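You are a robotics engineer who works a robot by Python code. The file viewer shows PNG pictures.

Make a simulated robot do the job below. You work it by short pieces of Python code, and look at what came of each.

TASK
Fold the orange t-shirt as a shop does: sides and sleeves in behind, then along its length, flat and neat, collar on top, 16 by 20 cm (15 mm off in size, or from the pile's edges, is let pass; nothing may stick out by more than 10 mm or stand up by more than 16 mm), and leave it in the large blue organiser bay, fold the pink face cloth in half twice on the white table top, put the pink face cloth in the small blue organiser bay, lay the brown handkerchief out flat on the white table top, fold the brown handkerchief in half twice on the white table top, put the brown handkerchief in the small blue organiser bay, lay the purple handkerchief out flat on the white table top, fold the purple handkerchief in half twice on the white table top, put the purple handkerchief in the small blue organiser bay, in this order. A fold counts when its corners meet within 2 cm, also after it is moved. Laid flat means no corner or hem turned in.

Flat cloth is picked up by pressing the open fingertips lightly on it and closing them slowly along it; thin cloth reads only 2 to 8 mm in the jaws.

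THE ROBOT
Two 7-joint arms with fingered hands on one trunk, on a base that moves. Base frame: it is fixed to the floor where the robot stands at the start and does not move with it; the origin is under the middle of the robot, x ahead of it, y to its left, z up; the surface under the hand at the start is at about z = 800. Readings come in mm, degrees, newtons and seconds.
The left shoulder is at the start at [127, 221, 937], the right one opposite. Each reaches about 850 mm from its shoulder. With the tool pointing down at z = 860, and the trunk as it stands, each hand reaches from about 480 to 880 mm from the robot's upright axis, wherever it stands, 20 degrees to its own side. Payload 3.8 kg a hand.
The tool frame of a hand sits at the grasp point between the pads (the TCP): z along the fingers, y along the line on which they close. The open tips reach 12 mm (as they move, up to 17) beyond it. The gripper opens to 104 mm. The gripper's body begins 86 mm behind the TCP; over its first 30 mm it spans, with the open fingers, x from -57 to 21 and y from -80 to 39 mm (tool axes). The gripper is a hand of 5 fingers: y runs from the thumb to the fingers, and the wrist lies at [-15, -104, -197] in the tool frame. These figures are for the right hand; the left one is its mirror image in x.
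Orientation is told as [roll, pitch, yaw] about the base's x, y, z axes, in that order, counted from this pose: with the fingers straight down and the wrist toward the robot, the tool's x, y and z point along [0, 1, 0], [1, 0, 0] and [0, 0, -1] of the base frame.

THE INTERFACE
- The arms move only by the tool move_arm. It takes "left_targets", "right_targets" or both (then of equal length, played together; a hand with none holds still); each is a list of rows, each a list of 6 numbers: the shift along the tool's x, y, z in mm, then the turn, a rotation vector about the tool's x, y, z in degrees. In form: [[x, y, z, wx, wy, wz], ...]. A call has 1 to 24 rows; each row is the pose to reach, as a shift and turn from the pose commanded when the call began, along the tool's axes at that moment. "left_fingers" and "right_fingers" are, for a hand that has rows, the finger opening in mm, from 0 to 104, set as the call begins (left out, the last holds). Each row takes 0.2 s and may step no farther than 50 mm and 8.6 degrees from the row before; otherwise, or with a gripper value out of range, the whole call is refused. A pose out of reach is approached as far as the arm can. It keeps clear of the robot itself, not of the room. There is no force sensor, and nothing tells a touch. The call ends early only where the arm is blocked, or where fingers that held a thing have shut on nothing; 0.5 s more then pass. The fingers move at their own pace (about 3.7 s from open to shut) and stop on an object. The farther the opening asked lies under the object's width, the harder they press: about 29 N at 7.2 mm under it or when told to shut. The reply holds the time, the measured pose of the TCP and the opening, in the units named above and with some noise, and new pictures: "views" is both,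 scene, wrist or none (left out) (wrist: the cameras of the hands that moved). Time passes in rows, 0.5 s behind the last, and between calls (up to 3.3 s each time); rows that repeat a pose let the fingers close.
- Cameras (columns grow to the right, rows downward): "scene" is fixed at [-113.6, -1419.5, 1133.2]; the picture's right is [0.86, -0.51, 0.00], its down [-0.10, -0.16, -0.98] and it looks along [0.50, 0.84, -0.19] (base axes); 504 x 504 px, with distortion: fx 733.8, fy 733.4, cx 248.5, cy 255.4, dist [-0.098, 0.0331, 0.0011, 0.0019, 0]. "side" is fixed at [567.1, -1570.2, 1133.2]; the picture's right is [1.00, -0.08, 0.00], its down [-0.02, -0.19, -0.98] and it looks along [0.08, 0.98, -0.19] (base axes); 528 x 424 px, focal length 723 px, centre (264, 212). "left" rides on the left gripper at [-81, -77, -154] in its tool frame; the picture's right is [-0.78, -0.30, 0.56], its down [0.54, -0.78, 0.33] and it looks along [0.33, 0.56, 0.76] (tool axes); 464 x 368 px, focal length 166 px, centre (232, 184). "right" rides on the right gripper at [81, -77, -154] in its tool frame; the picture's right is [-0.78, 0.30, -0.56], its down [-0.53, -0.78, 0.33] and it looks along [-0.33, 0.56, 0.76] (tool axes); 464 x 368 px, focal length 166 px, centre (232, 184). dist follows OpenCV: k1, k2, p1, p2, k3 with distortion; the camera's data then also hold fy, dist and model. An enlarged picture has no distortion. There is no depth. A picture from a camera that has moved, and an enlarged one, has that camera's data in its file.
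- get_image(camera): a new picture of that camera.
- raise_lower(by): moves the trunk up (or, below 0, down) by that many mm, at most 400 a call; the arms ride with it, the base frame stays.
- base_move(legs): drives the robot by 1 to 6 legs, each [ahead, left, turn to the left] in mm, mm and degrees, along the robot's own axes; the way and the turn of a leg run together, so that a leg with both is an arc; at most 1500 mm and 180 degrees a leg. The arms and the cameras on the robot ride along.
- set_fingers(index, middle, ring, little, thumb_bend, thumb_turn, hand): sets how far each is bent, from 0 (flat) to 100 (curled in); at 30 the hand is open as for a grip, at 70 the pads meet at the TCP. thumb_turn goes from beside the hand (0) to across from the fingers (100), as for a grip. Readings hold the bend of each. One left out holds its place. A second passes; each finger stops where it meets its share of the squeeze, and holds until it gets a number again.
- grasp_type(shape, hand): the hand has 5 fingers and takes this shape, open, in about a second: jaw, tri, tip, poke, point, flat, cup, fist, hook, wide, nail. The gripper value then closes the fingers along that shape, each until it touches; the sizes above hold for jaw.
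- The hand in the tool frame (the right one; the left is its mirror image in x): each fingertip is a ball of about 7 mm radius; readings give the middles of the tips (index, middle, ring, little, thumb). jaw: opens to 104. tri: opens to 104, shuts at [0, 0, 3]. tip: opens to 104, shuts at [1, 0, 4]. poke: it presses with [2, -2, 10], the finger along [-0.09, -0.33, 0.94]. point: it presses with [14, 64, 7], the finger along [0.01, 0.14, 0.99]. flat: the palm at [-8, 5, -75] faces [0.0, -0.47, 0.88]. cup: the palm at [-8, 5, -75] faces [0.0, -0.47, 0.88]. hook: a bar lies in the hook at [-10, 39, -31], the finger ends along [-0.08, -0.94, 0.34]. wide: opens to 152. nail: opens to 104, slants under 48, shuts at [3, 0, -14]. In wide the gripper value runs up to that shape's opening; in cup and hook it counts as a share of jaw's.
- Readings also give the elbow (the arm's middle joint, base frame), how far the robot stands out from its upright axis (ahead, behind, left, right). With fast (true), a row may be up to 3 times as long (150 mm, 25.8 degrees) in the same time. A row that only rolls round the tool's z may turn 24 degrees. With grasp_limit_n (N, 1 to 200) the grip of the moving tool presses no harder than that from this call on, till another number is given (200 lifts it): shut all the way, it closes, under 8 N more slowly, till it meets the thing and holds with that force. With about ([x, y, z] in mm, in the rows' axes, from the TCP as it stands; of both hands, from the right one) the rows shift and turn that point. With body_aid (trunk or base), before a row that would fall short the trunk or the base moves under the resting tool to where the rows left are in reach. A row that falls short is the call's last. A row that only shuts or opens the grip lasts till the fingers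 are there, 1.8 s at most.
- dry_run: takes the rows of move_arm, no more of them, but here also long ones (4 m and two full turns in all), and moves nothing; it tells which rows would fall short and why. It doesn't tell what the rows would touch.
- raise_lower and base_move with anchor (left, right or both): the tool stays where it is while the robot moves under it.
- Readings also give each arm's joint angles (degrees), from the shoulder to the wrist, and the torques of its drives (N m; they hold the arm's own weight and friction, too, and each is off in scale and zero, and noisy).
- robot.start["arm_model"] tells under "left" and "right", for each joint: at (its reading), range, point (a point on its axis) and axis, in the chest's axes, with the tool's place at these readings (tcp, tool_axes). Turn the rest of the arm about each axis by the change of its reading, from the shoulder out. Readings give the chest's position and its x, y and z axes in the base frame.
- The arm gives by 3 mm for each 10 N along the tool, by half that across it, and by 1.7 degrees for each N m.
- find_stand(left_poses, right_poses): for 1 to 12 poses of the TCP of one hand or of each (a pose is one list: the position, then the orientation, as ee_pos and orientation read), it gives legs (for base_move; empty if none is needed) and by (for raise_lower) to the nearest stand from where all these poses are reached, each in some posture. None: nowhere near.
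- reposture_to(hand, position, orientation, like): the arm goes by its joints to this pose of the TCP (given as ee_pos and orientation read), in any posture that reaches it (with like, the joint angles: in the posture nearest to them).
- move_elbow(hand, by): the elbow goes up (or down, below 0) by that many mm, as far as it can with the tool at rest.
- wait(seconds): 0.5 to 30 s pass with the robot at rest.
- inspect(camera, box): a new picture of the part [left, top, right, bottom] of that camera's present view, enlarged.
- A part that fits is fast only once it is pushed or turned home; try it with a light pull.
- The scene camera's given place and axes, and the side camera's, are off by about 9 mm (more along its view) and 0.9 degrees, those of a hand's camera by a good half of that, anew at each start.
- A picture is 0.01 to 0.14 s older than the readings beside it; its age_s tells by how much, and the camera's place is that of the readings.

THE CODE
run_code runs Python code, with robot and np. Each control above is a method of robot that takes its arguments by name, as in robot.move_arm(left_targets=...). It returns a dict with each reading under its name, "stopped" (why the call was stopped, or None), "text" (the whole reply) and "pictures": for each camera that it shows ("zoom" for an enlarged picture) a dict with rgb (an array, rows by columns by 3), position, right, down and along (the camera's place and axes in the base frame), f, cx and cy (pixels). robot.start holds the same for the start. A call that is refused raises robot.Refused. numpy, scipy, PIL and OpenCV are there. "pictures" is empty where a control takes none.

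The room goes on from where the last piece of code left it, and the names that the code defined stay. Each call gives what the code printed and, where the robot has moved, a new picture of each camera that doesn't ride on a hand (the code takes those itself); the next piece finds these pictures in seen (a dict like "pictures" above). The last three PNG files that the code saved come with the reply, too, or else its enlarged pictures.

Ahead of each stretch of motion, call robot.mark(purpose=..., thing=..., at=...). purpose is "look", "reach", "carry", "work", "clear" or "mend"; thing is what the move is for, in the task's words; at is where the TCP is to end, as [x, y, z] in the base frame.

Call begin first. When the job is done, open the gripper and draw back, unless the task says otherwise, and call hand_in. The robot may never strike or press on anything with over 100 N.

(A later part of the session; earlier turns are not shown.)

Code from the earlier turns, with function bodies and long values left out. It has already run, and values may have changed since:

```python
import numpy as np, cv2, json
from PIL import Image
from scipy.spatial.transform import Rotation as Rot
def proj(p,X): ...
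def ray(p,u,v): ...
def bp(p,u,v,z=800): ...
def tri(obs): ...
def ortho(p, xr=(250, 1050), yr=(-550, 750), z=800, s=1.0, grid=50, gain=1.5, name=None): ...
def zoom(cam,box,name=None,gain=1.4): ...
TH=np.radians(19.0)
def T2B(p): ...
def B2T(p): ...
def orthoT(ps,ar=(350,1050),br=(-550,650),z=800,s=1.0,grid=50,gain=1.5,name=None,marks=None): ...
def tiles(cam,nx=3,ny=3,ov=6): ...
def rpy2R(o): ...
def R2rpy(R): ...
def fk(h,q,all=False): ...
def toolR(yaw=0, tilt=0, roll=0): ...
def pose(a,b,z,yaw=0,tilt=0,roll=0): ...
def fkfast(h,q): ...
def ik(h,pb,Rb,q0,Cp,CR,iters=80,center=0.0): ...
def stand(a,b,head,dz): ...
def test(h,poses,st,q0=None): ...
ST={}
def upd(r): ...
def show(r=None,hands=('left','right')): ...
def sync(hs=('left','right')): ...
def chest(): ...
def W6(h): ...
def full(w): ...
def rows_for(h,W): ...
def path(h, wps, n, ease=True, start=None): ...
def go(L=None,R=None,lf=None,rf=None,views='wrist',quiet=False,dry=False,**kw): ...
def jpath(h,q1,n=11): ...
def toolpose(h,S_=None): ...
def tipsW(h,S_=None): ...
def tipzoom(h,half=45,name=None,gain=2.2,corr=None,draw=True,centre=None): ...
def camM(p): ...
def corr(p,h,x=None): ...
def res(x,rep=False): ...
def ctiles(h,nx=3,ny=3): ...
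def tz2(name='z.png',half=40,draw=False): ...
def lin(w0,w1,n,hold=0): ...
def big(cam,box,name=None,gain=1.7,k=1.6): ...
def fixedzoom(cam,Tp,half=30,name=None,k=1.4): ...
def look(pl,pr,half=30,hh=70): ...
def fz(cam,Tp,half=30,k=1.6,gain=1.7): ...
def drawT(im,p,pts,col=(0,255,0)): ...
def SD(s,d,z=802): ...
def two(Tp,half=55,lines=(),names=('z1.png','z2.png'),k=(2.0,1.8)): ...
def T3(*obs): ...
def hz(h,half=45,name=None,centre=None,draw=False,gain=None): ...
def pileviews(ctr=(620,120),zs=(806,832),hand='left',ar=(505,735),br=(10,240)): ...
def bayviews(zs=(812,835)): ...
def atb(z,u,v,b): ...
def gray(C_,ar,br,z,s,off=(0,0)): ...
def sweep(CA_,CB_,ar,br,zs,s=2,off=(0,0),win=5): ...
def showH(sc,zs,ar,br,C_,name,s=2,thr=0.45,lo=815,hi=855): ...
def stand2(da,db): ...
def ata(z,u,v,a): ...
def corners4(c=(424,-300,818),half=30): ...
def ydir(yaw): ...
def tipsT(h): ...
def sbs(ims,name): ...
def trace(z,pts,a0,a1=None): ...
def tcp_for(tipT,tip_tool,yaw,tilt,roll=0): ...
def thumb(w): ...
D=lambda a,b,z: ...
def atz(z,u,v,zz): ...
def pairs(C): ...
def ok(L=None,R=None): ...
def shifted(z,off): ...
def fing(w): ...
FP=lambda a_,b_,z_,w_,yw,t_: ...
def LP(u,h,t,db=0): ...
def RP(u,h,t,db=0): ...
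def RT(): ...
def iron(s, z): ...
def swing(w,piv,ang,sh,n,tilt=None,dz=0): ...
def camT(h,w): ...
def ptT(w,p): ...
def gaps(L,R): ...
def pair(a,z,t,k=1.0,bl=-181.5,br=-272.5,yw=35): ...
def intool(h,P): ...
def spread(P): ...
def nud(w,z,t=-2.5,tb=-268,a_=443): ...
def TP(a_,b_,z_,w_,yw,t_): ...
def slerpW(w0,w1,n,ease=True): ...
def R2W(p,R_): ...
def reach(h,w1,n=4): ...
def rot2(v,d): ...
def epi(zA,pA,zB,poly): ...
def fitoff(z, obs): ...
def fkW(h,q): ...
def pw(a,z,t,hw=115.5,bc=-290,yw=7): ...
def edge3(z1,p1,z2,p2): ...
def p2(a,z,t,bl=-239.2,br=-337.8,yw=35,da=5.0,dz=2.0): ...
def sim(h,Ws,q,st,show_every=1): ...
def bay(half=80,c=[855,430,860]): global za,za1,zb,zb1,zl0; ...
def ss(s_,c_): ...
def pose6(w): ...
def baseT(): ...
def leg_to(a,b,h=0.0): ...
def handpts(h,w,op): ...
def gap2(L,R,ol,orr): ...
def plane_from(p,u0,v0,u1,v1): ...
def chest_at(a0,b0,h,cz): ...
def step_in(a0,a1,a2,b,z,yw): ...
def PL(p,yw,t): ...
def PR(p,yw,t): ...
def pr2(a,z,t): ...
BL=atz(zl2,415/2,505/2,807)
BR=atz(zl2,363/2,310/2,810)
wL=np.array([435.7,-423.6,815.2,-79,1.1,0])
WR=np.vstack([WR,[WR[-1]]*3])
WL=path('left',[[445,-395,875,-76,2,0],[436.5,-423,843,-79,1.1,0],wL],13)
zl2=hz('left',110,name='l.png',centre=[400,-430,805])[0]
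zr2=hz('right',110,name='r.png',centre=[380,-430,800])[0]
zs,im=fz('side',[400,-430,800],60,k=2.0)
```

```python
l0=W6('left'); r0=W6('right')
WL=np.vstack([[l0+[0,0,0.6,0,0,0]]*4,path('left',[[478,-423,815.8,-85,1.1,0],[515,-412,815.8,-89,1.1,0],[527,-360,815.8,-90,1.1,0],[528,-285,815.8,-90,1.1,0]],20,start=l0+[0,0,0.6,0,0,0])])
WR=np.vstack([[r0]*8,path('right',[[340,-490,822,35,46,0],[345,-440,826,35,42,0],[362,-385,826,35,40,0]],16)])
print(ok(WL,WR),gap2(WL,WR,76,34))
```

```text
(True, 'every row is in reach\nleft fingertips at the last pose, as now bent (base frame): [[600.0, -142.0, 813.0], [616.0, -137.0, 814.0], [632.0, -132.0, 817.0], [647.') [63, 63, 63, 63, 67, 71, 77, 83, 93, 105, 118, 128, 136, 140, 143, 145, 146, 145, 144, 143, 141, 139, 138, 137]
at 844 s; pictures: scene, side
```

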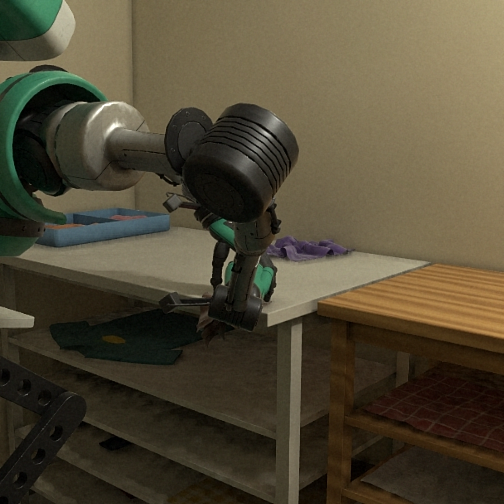

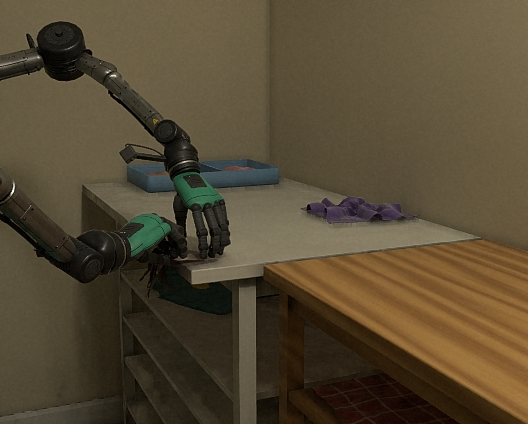

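```python
robot.mark(purpose='mend',thing='brown handkerchief',at=T2B(WL[-1][:3]).tolist())
r=go(L=WL,R=WR,rf=34)
tl=ctiles('left'); orthoT(tl,(380,580),(-390,-180),z=806,s=4.5,grid=20,gain=2.4,name='o.png')
zr2=hz('right',90,name='r.png',centre=[440,-270,800])[0]
zs,im=fz('side',[470,-280,803],42,k=2.0); Image.fromarray(im).save('z1.png')
```

```text
t 850.3 base [14.8, -301.9, 19.7] chest [41.8, -290.2, 1104.5] 11.5
left T [ 526.7 -284.4  817.2] rpyT [  0.1  -1.3 -90. ] w 77.1 q [101, 17, -107, 56, -44, 56, 112] elb [ 269.   -6. 1088.]
right T [ 361.6 -384.6  826. ] rpyT [  0.2 -39.9  35. ] w 34.2 q [45, 77, -74, 137, -41, -29, 101] elb [  49. -786. 1023.]
    left meas-cmd [-1.3  0.6  1.4] tips [[-5.7, 44.9, 4.3], [10.5, 44.4, 3.3], [27.8, 46.5, 0.8], [0.2, -46.4, 3.5]] tq [11.87, 0.47, 7.52, -0.93, 0.58, -0.09, -0.02]
    right meas-cmd [-0.4  0.4  0. ] tips [[6.4, 24.0, 3.8], [-10.5, 23.5, 4.1], [-28.2, 23.8, 0.0], [0.2, -25.6, 2.4]] tq [6.65, 4.94, 6.97, 5.34, -0.48, -0.25, 0.06]
at 850 s; pictures: scene, side, o.png, r.png, z1.png
```

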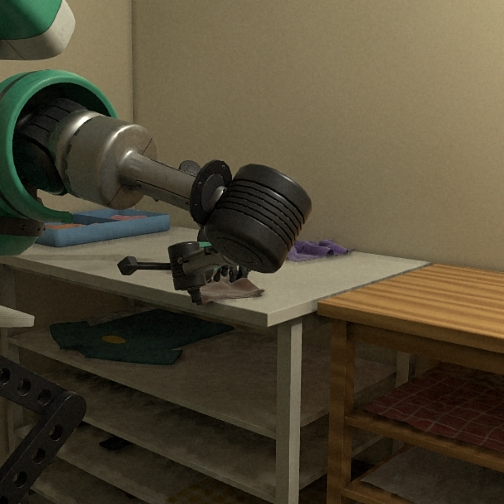

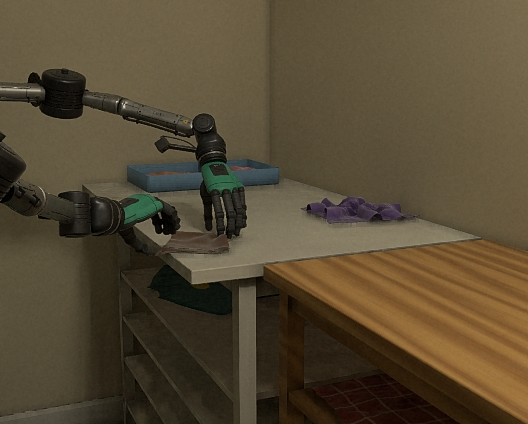

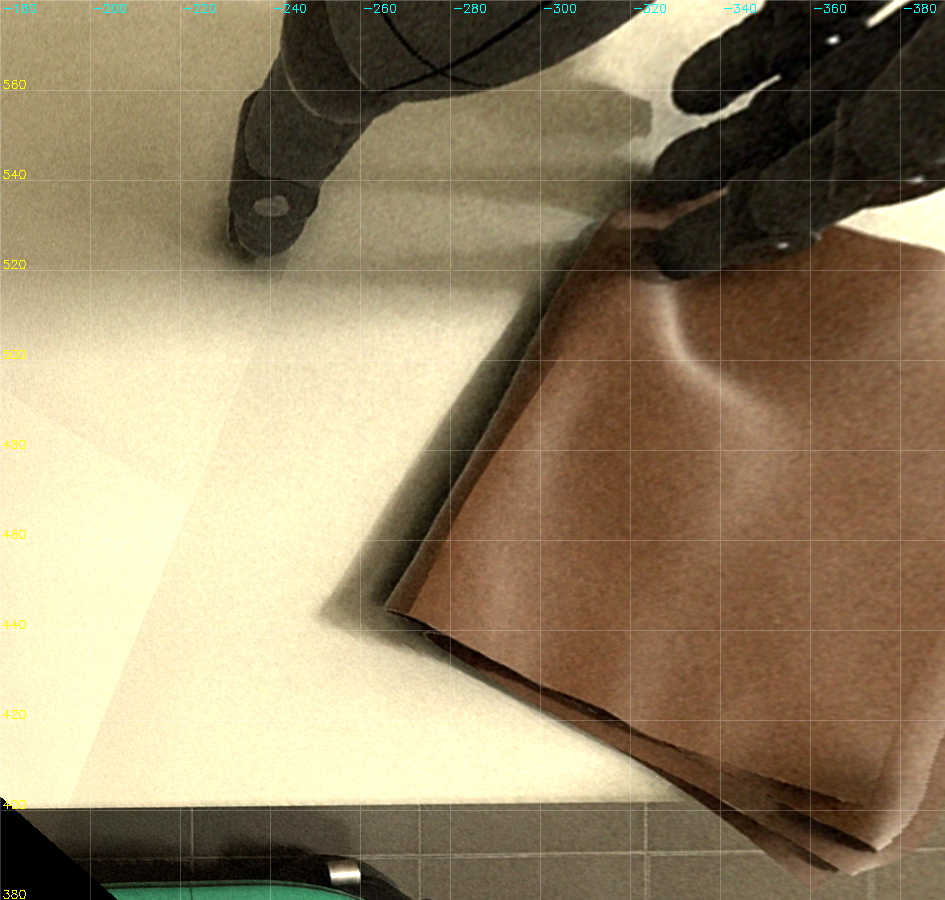

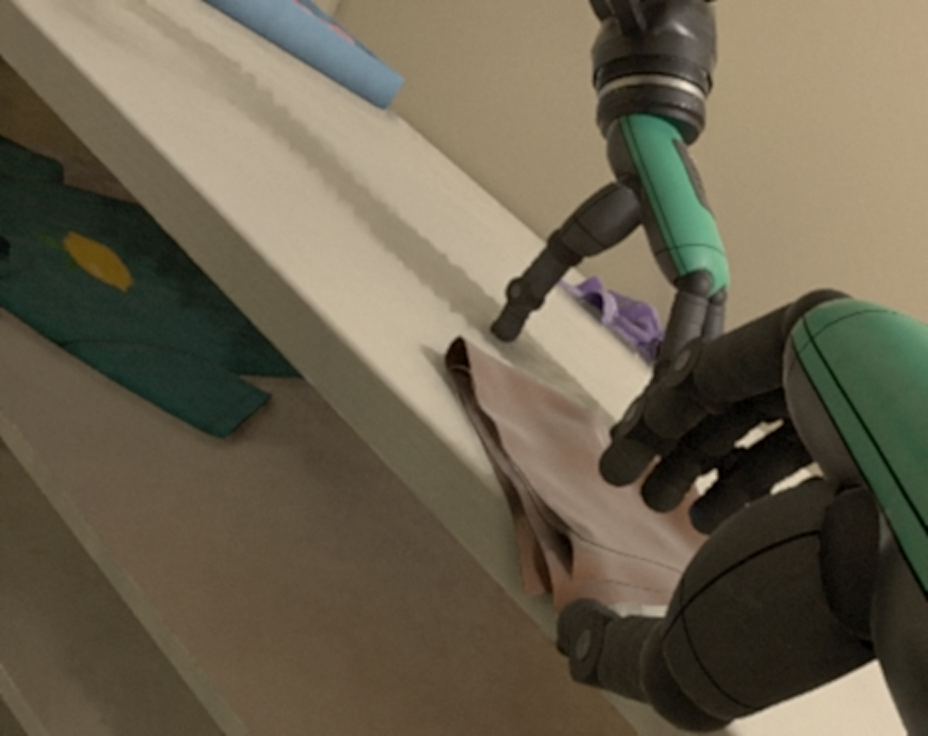

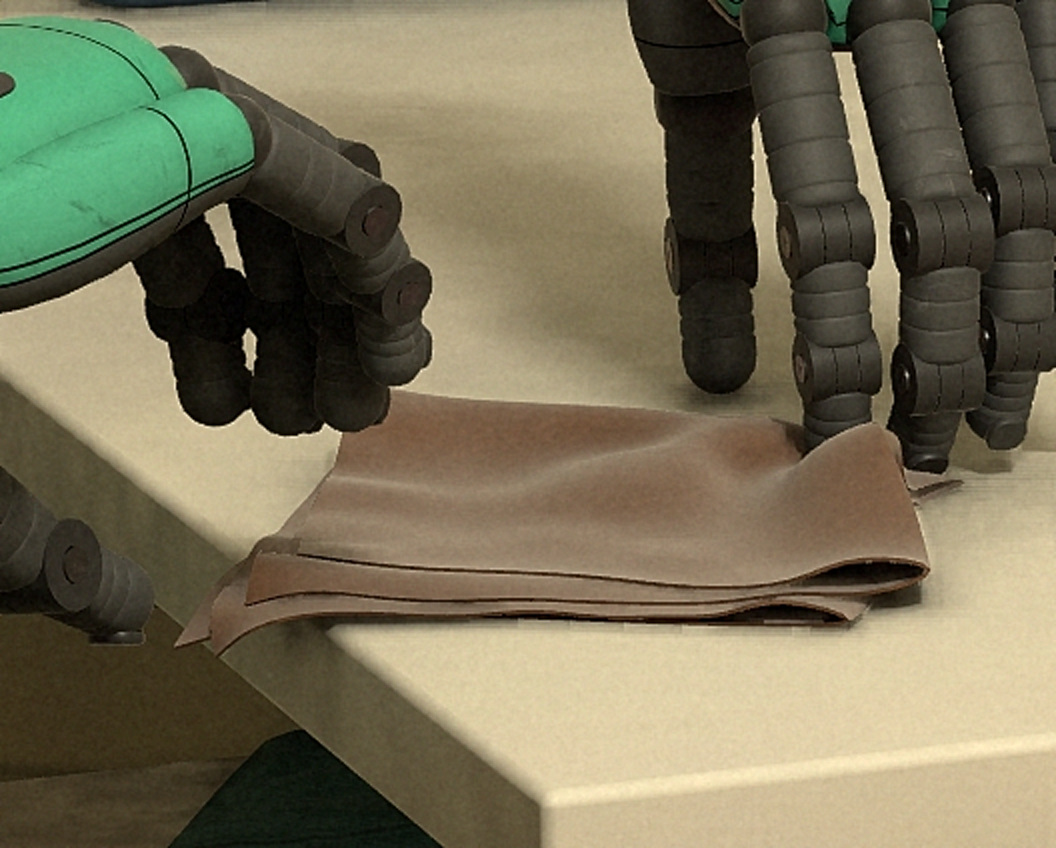

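```python
zs,im=fz('side',[395,-375,800],18,k=2.0); Image.fromarray(im).save('z1.png')
zl2=hz('left',35,name='l.png',centre=[398,-372,805])[0]
orthoT(tl,(360,570),(-460,-240),z=806,s=4.2,grid=20,gain=2.4,name='o.png');
```

```text
at 850 s; pictures: z1.png, l.png, o.png
```

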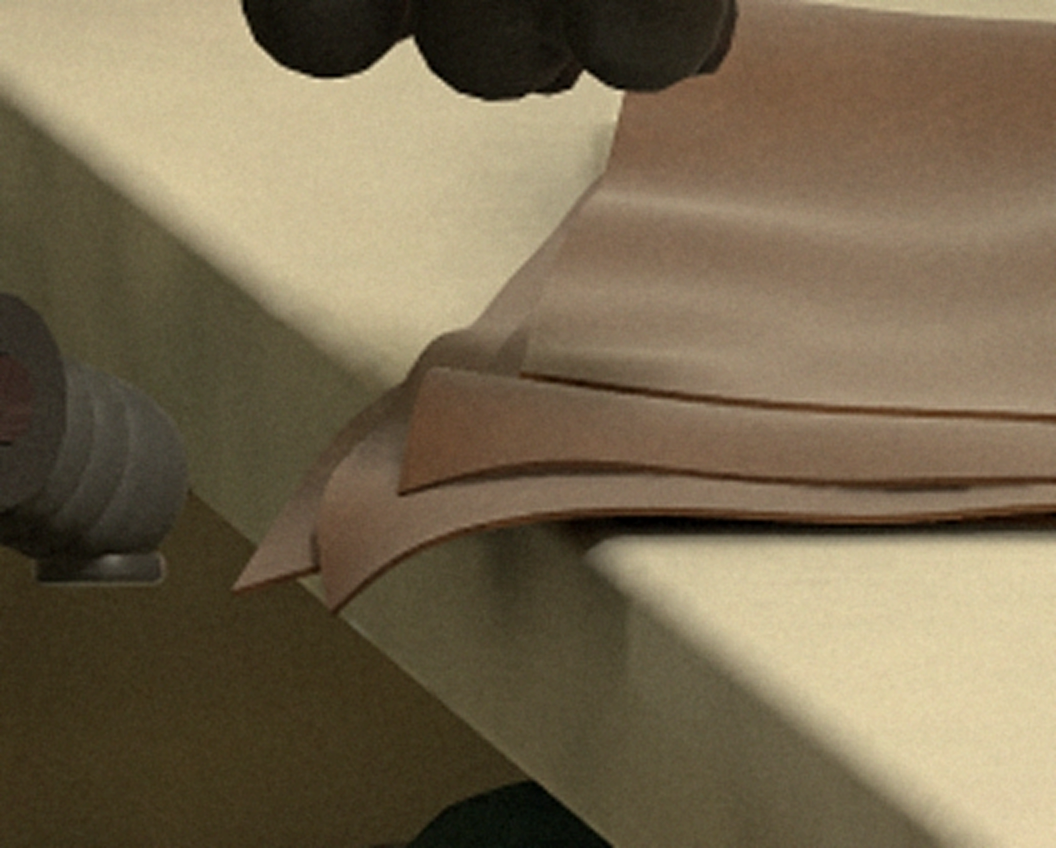

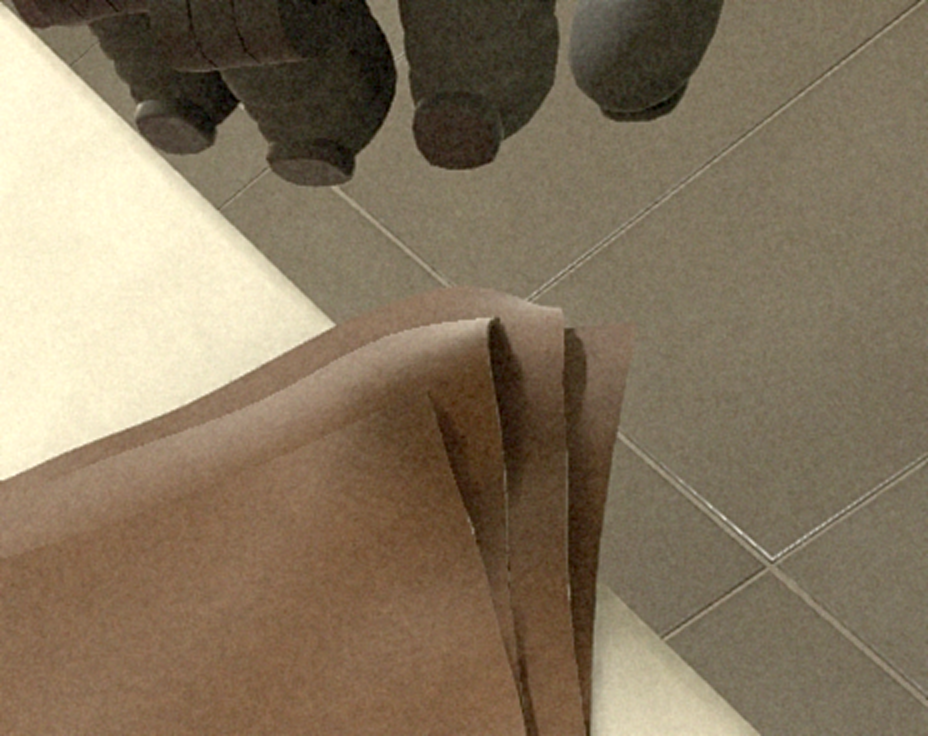

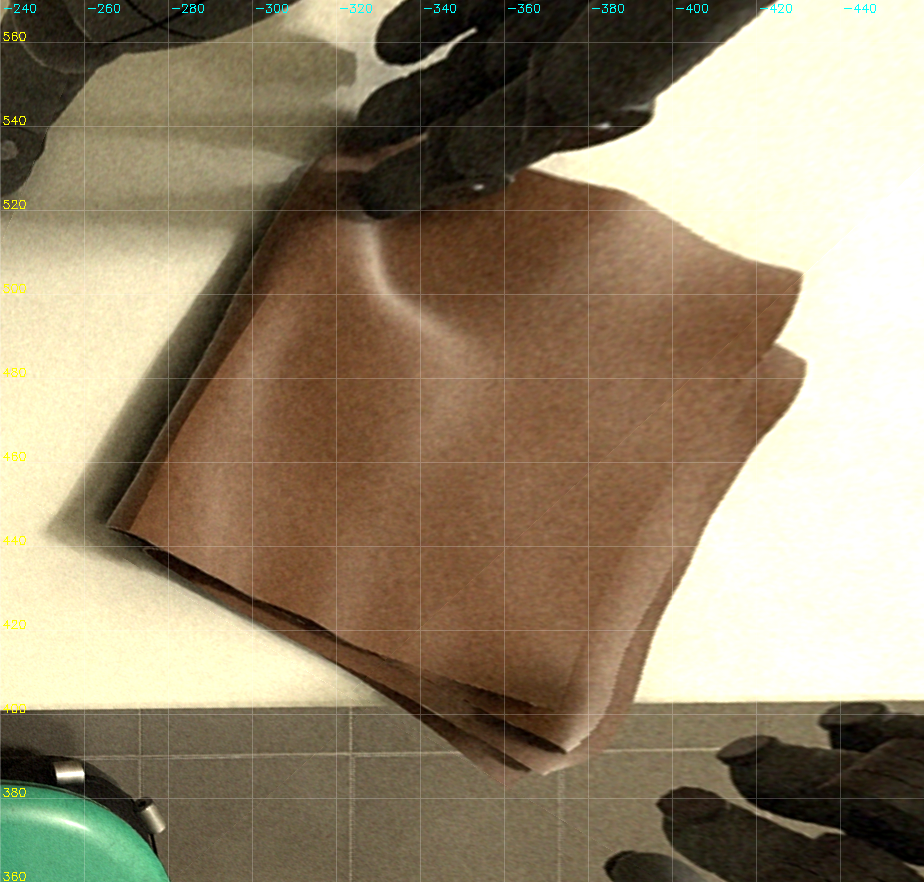

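```python
W1=path('right',[FP(404,-366,830,52,35,40),FP(413,-365,819,60,35,40),FP(413,-365,806.6,60,35,40)],8)
W2=np.array([FP(413-17*t,-365+2*t,806.6,60,35,40) for t in(0,0.2,0.45,0.7,0.9,1)])
WR=np.vstack([W1,W2]); print(ok(None,WR),gap2([W6('left')]*len(WR),WR,76,60))
robot.mark(purpose='mend',thing='brown handkerchief',at=T2B(WR[-1][:3]).tolist())
r=go(R=WR,rf=60)
tl=ctiles('left'); orthoT(tl,(360,570),(-460,-240),z=806,s=4.2,grid=20,gain=2.4,name='o.png')
zs,im=fz('side',[400,-375,800],24,k=2.0); Image.fromarray(im).save('z1.png')
zr2=hz('right',45,name='r.png',centre=[385,-365,800])[0]
```

```text
(True, 'every row is in reach\nright fingertips at the last pose, as now bent (base frame): [[481.0, -219.0, 798.0], [495.0, -229.0, 798.0], [507.0, -241.0, 801.0], [516') [123, 118, 113, 109, 105, 106, 107, 108, 108, 111, 114, 118, 121, 122]
t 853.7 base [14.8, -301.9, 19.7] chest [41.9, -290.2, 1104.0] 11.5
right T [ 369.9 -381.3  786.2] rpyT [  0.2 -40.   35. ] w 62.1 q [43, 72, -76, 130, -50, -29, 107] elb [  59. -776.  998.]
    right meas-cmd [-0.3 -0.3  0.8] tips [[5.6, 38.3, 4.9], [-10.9, 37.7, 2.7], [-27.5, 37.6, -0.5], [0.1, -38.0, 2.4]] tq [5.29, 5.24, 6.73, 5.23, -0.34, 0.06, 0.1]
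at 854 s; pictures: scene, side, o.png, z1.png, r.png
```

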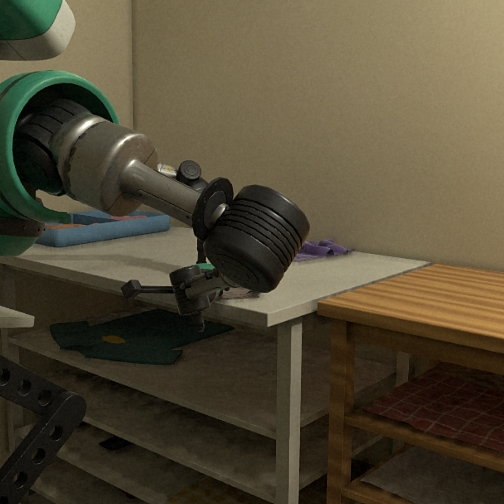

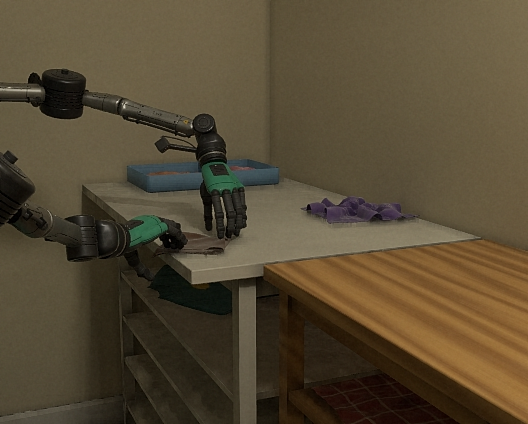

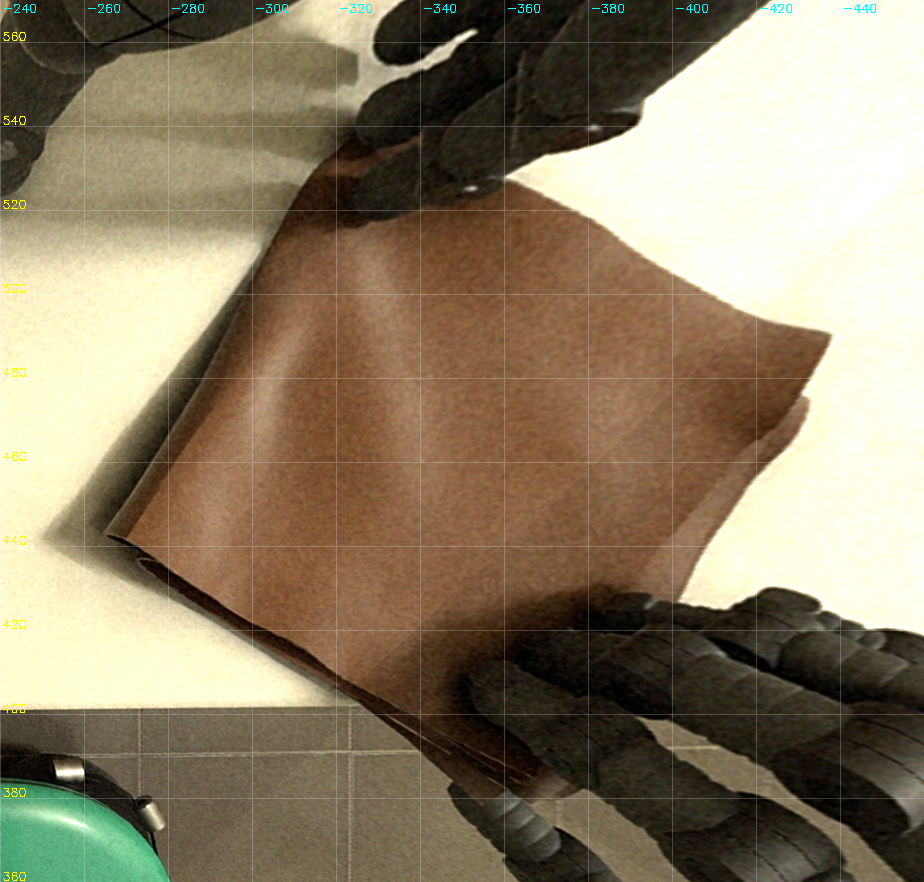

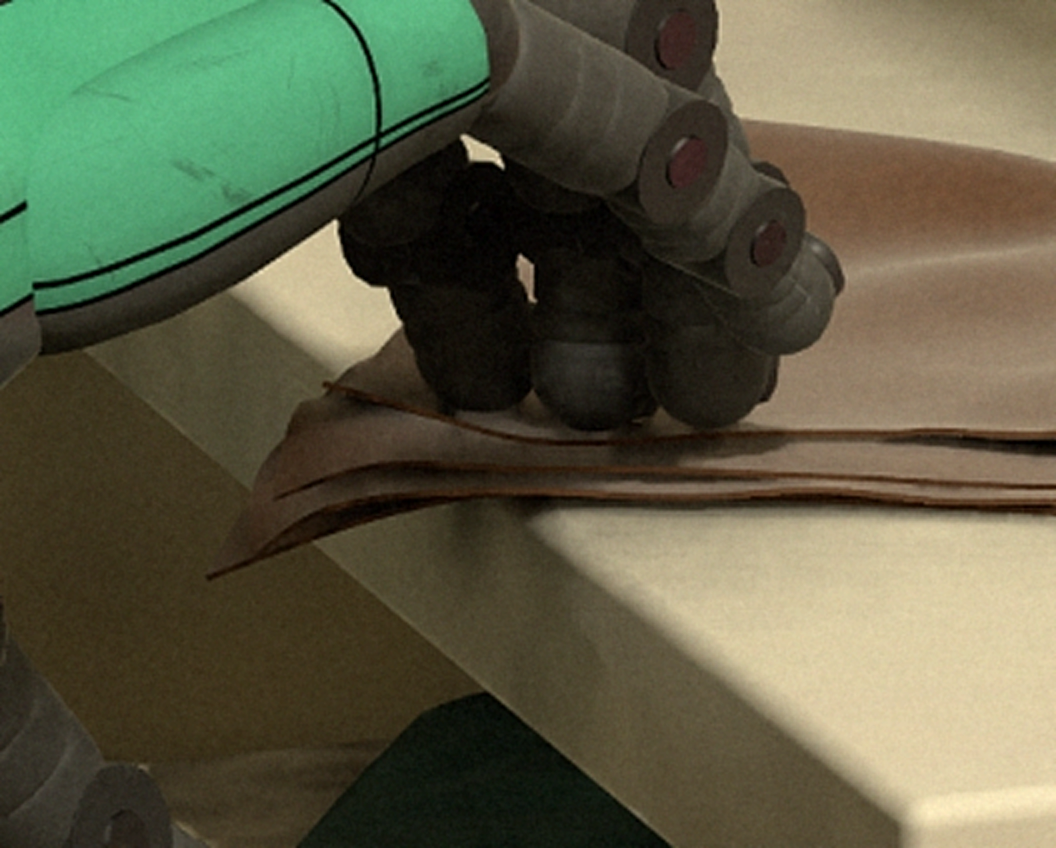

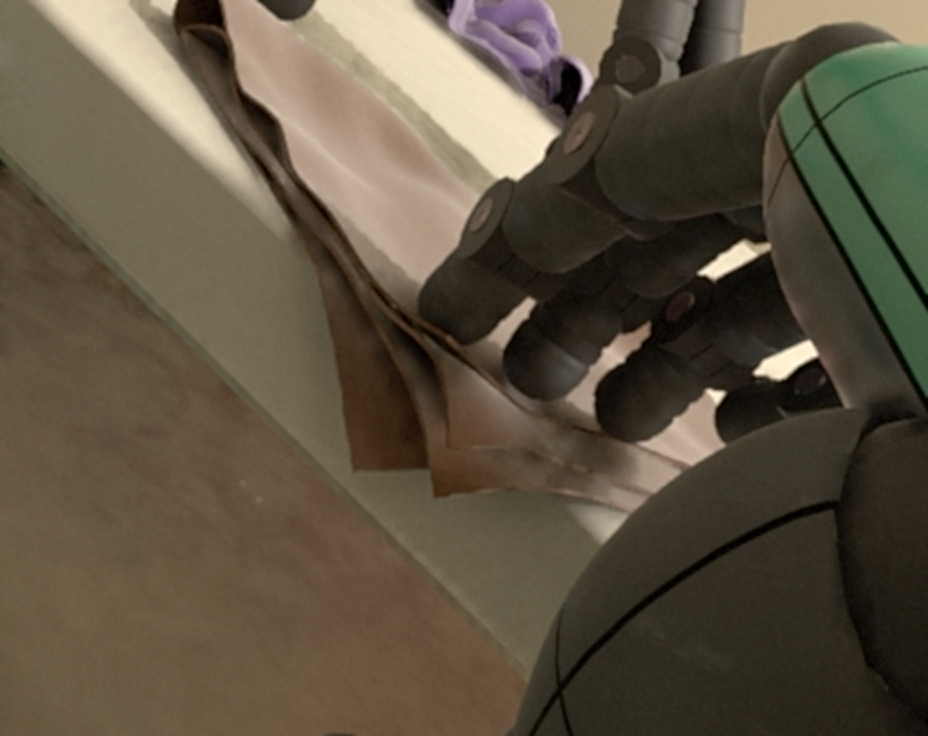

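```python
l0=W6('left'); n=10
WL=np.array(swing(l0,[410,-362],32,[2,0],n,tilt=-2.5,dz=2.9))
ts=0.5*np.arange(1,n+1)/n+0.25*(1-np.cos(np.pi*np.arange(1,n+1)/n))
WR=np.array([FP(396+2*t,-363,806.6,60,35+22*t,40) for t in ts])
print(ok(WL,WR),gap2(WL,WR,76,60),ptT(WR[-1],thumb(60)).round())
r=go(L=WL,R=WR)
tl=ctiles('left'); orthoT(tl,(350,560),(-440,-220),z=806,s=4.2,grid=20,gain=2.4,name='o.png')
zs,im=fz('side',[440,-330,800],42,k=2.0); Image.fromarray(im).save('z1.png')
zr2=hz('right',70,name='r.png',centre=[400,-340,800])[0]
```

```text
(True, 'every row is in reach\nleft fingertips at the last pose, as now bent (base frame): [[552.0, -101.0, 813.0], [562.0, -88.0, 814.0], [574.0, -75.0, 817.0], [585.0,') [122, 122, 122, 122, 122, 122, 122, 122, 122, 122] [ 366. -412.  759.]
t 856.6 base [14.8, -301.9, 19.7] chest [41.8, -290.5, 1104.8] 11.4
left T [ 469.8 -234.2  820.2] rpyT [ -0.2   2.5 -57.8] w 77.4 q [125, 30, -133, 95, -60, 25, 166] elb [ 232.   62. 1182.]
right T [ 380.1 -389.2  786.6] rpyT [  0.1 -40.3  56.9] w 60.5 q [6, 54, -22, 117, -66, 24, 109] elb [   1. -738.  916.]
    left meas-cmd [-1.4 -0.1  1.5] tips [[-5.1, 45.9, 3.5], [11.2, 45.5, 3.6], [27.8, 46.5, 0.8], [0.2, -46.4, 3.5]] tq [9.98, -0.62, 8.18, -2.46, 0.08, -0.37, -0.01]
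    right meas-cmd [-0.8  0.2  1.2] tips [[4.8, 37.0, 4.5], [-10.9, 37.7, 2.7], [-27.5, 37.6, -0.5], [0.1, -38.0, 2.4]] tq [5.51, 6.5, 6.6, 6.15, 0.39, -0.21, 0.08]
at 857 s; pictures: scene, side, o.png, z1.png, r.png
```

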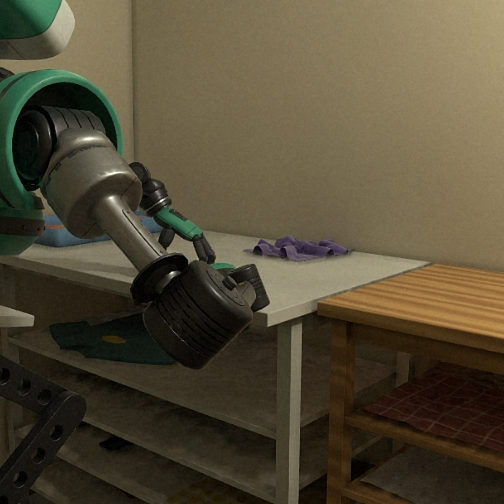

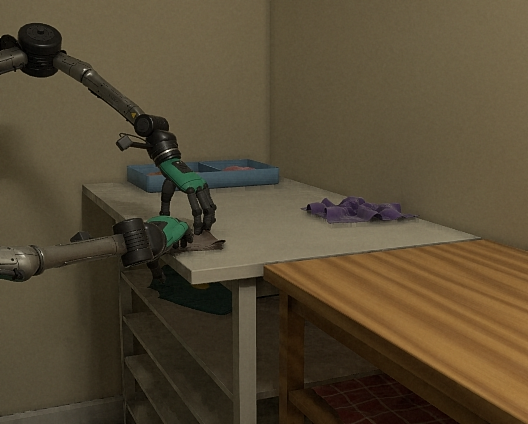

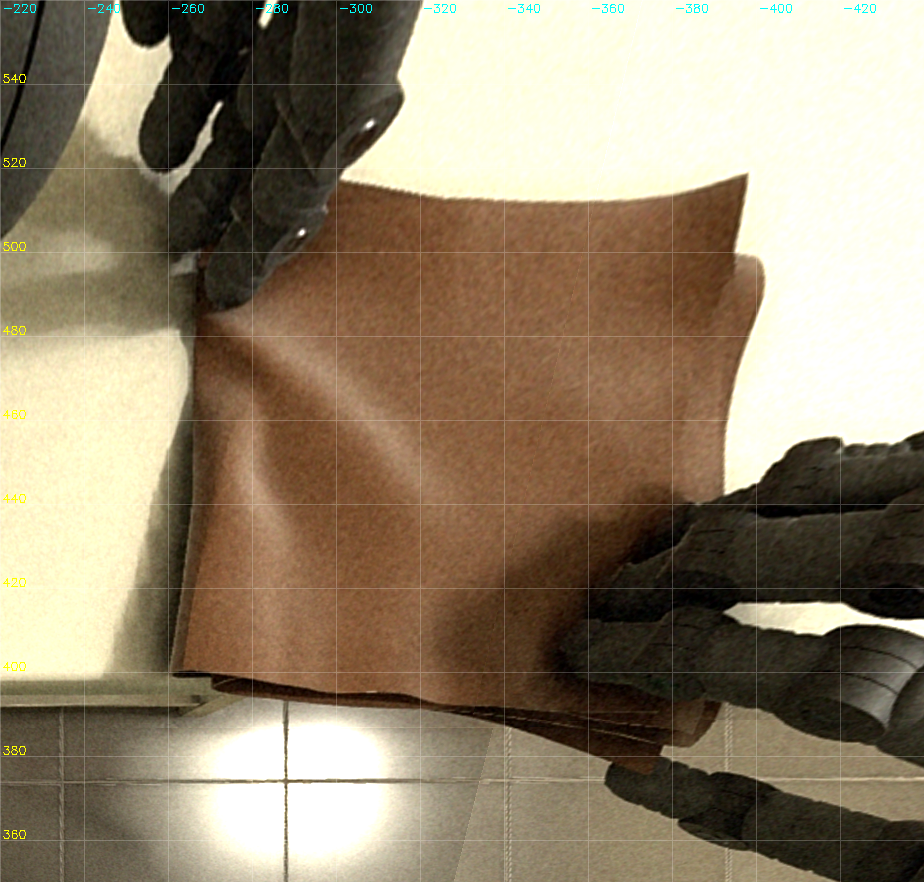

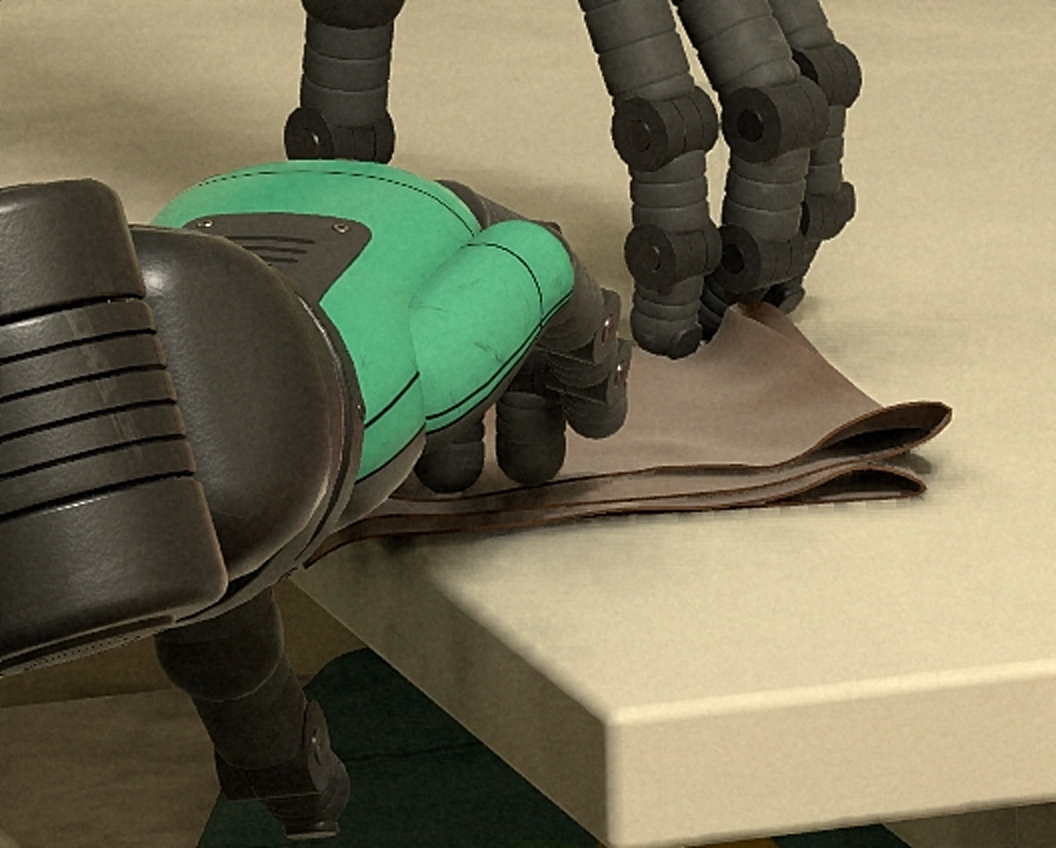

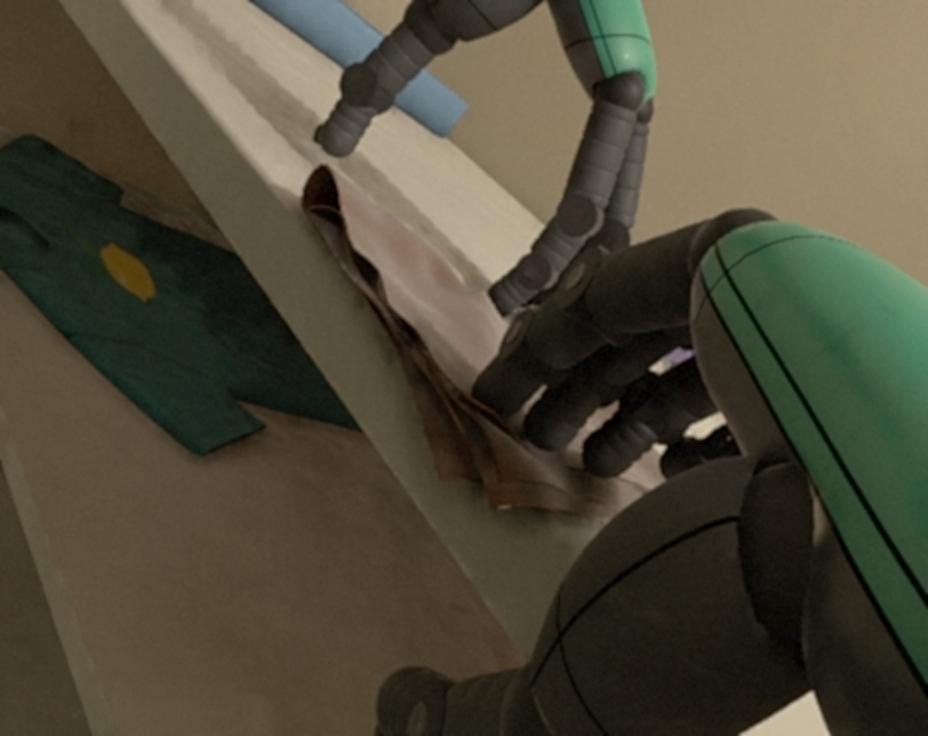

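```python
WL=path('left',[[462,-236,845,-54,4,0],[425,-248,852,-44,23,0],[392,-258,838,-36,40,0],FP(417,-279,829,56,-35,44),FP(421,-279,810.3,56,-35,44)],18)
WL=np.vstack([WL,[FP(421-21*t,-279,810.3,56,-35,44+3*t) for t in(0,0.15,0.4,0.7,0.9,1)]])
r0=W6('right')
WR=np.vstack([[r0]*8,path('right',[FP(398,-364,814,58,53,41),FP(401,-368,815,56,37,44),FP(401.5,-368,806.3,56,35,44)],10),[FP(401.5-10*t,-368,806.3,56,35,44+3*t) for t in(0,0.15,0.4,0.7,0.9,1)]])
print(ok(WL,WR),gap2(WL,WR,56,56)); print([ptT(w,thumb(56))[[0,2]].round().tolist() for w in WL])
```

```text
(False, 'left hand would fall short: row 6, 7, 8, 9, 10, 11, 12, 13, 14, 15, 16, 17, 18, 19, 20, 21 (row 6: joint 3, 7 at its end (1 is at the shoulder); short by 8.0 mm') [129, 130, 130, 130, 128, 125, 121, 116, 110, 104, 99, 95, 92, 90, 86, 82, 81, 81, 81, 81, 80, 80, 79, 79]
[[451.0, 823.0], [448.0, 830.0], [445.0, 836.0], [441.0, 839.0], [435.0, 840.0], [428.0, 839.0], [419.0, 838.0], [411.0, 837.0], [402.0, 835.0], [393.0, 832.0], [383.0, 827.0], [376.0, 821.0], [372.0, 815.0], [372.0, 808.0], [373.0, 795.0], [374.0, 782.0], [376.0, 771.0], [379.0, 761.0], [379.0, 761.0], [376.0, 761.0], [371.0, 760.0], [366.0, 759.0], [362.0, 759.0], [360.0, 759.0]]
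at 857 s; pictures: scene, side
```

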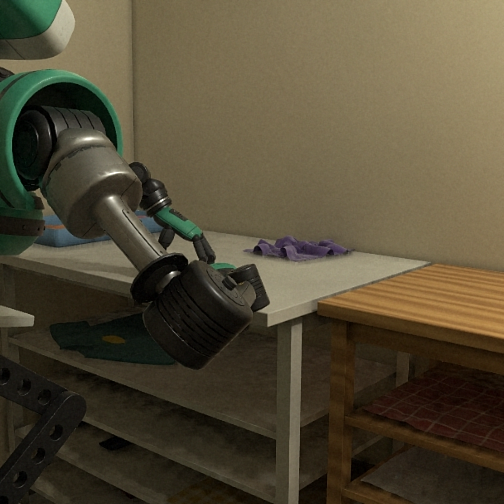

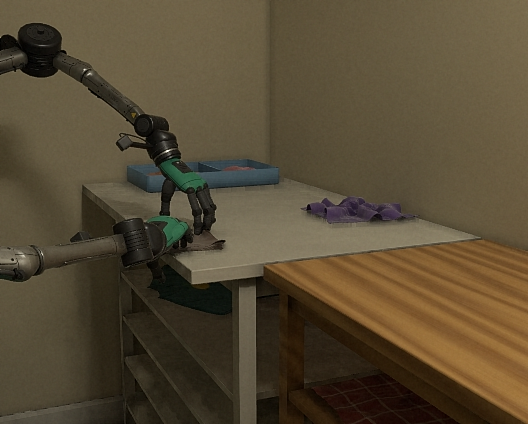

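```python
def w_of(h,q,st=None):
    Cp,CR=st or chest(); p,R,pts,axs=fkfast(h,np.array(q,float)); pb=Cp+CR@p; Rb=CR@R
    M=Rot.from_euler('z',-np.degrees(TH),degrees=True).as_matrix()@Rb
    from scipy.optimize import least_squares
    x=least_squares(lambda x:(toolR(*x)-Rb).ravel(),[-40,20,0]).x
    return np.r_[B2T(pb),x]
qa=np.array(ST['left_joint angles']); print(w_of('left',qa).round(1),W6('left').round(1))
qa2=ik('left',T2B([462,-236,850]),toolR(-56,0,0),qa,*chest())[0]
qb=ik('left',T2B([392,-258,842]),toolR(-36,40,0),[88,55,-119,122,-50,-40,120],*chest())[0]; print(qa2.round(),qb.round())
for t in np.linspace(0,1,7): print((qa2+(qb-qa2)*t).round(),w_of('left',qa2+(qb-qa2)*t).round())
```

```text
[ 469.7 -235.   821.   -57.8   -2.4   -0.2] [ 471.3 -234.2  818.7  -58.    -2.5    0. ]
[ 131.   30. -136.  100.  -59.   22.  170.] [  95.   57. -119.  132.  -32.  -43.  109.]
[ 131.   30. -136.  100.  -59.   22.  170.] [ 462. -236.  850.  -56.   -0.   -0.]
[ 125.   35. -134.  105.  -55.   11.  160.] [ 435. -273.  838.  -60.   11.   -4.]
[ 119.   39. -131.  111.  -50.    0.  150.] [ 416. -299.  837.  -60.   21.   -5.]
[ 113.   44. -128.  116.  -45.  -11.  139.] [ 404. -310.  842.  -56.   30.   -6.]
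[ 107.   48. -125.  121.  -41.  -22.  129.] [ 399. -307.  846.  -51.   36.   -5.]
[ 101.   52. -122.  126.  -36.  -32.  119.] [ 397. -289.  847.  -43.   40.   -3.]
[  95.   57. -119.  132.  -32.  -43.  109.] [ 392. -258.  842.  -36.   40.   -0.]
at 857 s; pictures: none, as the robot has not moved
```

```python
for wp in ([[463,-240,846,-60,5,0],[428,-256,856,-60,22,0],[398,-262,852,-52,35,0],[390,-259,836,-39,42,0]],
           [[463,-242,846,-62,6,0],[428,-268,856,-63,23,-3],[398,-275,852,-54,36,-3],[390,-262,836,-40,42,0]]):
    WL=path('left',wp+[FP(417,-279,826,56,-35,44),FP(421,-279,810.3,56,-35,44)],19)
    WL=np.vstack([WL,[FP(421-21*t,-279,810.3,56,-35,44+3*t) for t in(0,0.2,0.55,0.85,1)]])
    WR=np.vstack([[r0]*9,path('right',[FP(398,-364,814,58,53,41),FP(401,-368,815,56,37,44),FP(401.5,-368,806.3,56,35,44)],10),[FP(401.5-10*t,-368,806.3,56,35,44+3*t) for t in(0,0.2,0.55,0.85,1)]])
    o=ok(WL,WR); print(o,gap2(WL,WR,56,56)); print([ptT(w,thumb(56))[[0,2]].round().tolist() for w in WL])
    if o[0]: break
```

```text
(True, 'every row is in reach\nleft fingertips at the last pose, as now bent (base frame): [[473.0, -140.0, 818.0], [477.0, -125.0, 818.0], [480.0, -108.0, 821.0], [475.') [128, 127, 126, 124, 121, 116, 108, 101, 95, 89, 85, 85, 86, 88, 88, 86, 82, 81, 81, 81, 81, 80, 79, 79]
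[[452.0, 823.0], [451.0, 830.0], [448.0, 836.0], [445.0, 840.0], [440.0, 841.0], [433.0, 842.0], [424.0, 841.0], [414.0, 840.0], [405.0, 838.0], [394.0, 834.0], [385.0, 831.0], [379.0, 827.0], [375.0, 821.0], [372.0, 814.0], [371.0, 806.0], [372.0, 795.0], [374.0, 782.0], [376.0, 772.0], [379.0, 761.0], [379.0, 761.0], [375.0, 761.0], [368.0, 760.0], [363.0, 759.0], [360.0, 759.0]]
at 857 s; pictures: scene, side
```

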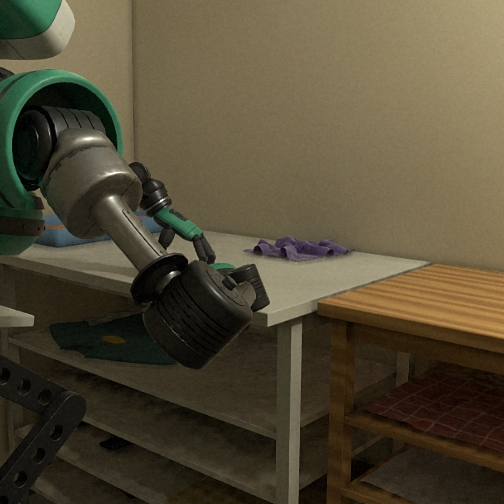

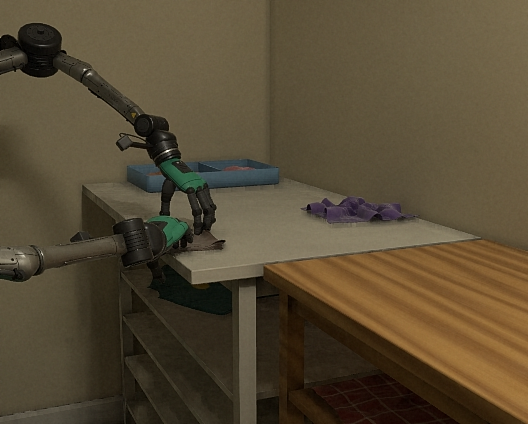

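```python
robot.mark(purpose='reach',thing='brown handkerchief',at=T2B(WL[-1][:3]).tolist())
r=go(L=WL,R=WR,lf=56,rf=56)
zl2=hz('left',45,name='l.png',centre=[382,-272,798])[0]
zr2=hz('right',45,name='r.png',centre=[372,-372,794])[0]
zs,im=fz('side',[385,-350,795],34,k=2.0); Image.fromarray(im).save('z1.png')
```

```text
t 862.0 base [14.8, -301.9, 19.7] chest [41.9, -290.1, 1103.8] 11.5
left T [ 376.2 -262.5  788.2] rpyT [ -0.3 -47.  -34.9] w 56.8 q [85, 51, -124, 124, -54, -54, 122] elb [ 168.  148. 1024.]
right T [ 368.9 -383.7  784. ] rpyT [ -0.2 -47.1  35.1] w 56.0 q [11, 65, -46, 127, -74, -22, 118] elb [   9. -763.  952.]
    left meas-cmd [-1.4  0.9  1.3] tips [[-6.0, 35.4, 4.3], [11.3, 36.1, 4.8], [28.3, 35.4, 0.1], [0.2, -36.0, 2.5]] tq [6.71, 1.04, 6.19, 2.29, -0.87, -0.24, -0.04]
    right meas-cmd [-0.3 -0.1  1.1] tips [[6.3, 35.4, 4.3], [-11.7, 36.1, 4.9], [-28.5, 35.9, 0.3], [0.2, -36.6, 2.5]] tq [4.37, 6.59, 6.29, 6.26, -0.06, -0.43, -0.01]
at 862 s; pictures: scene, side, l.png, r.png, z1.png
```

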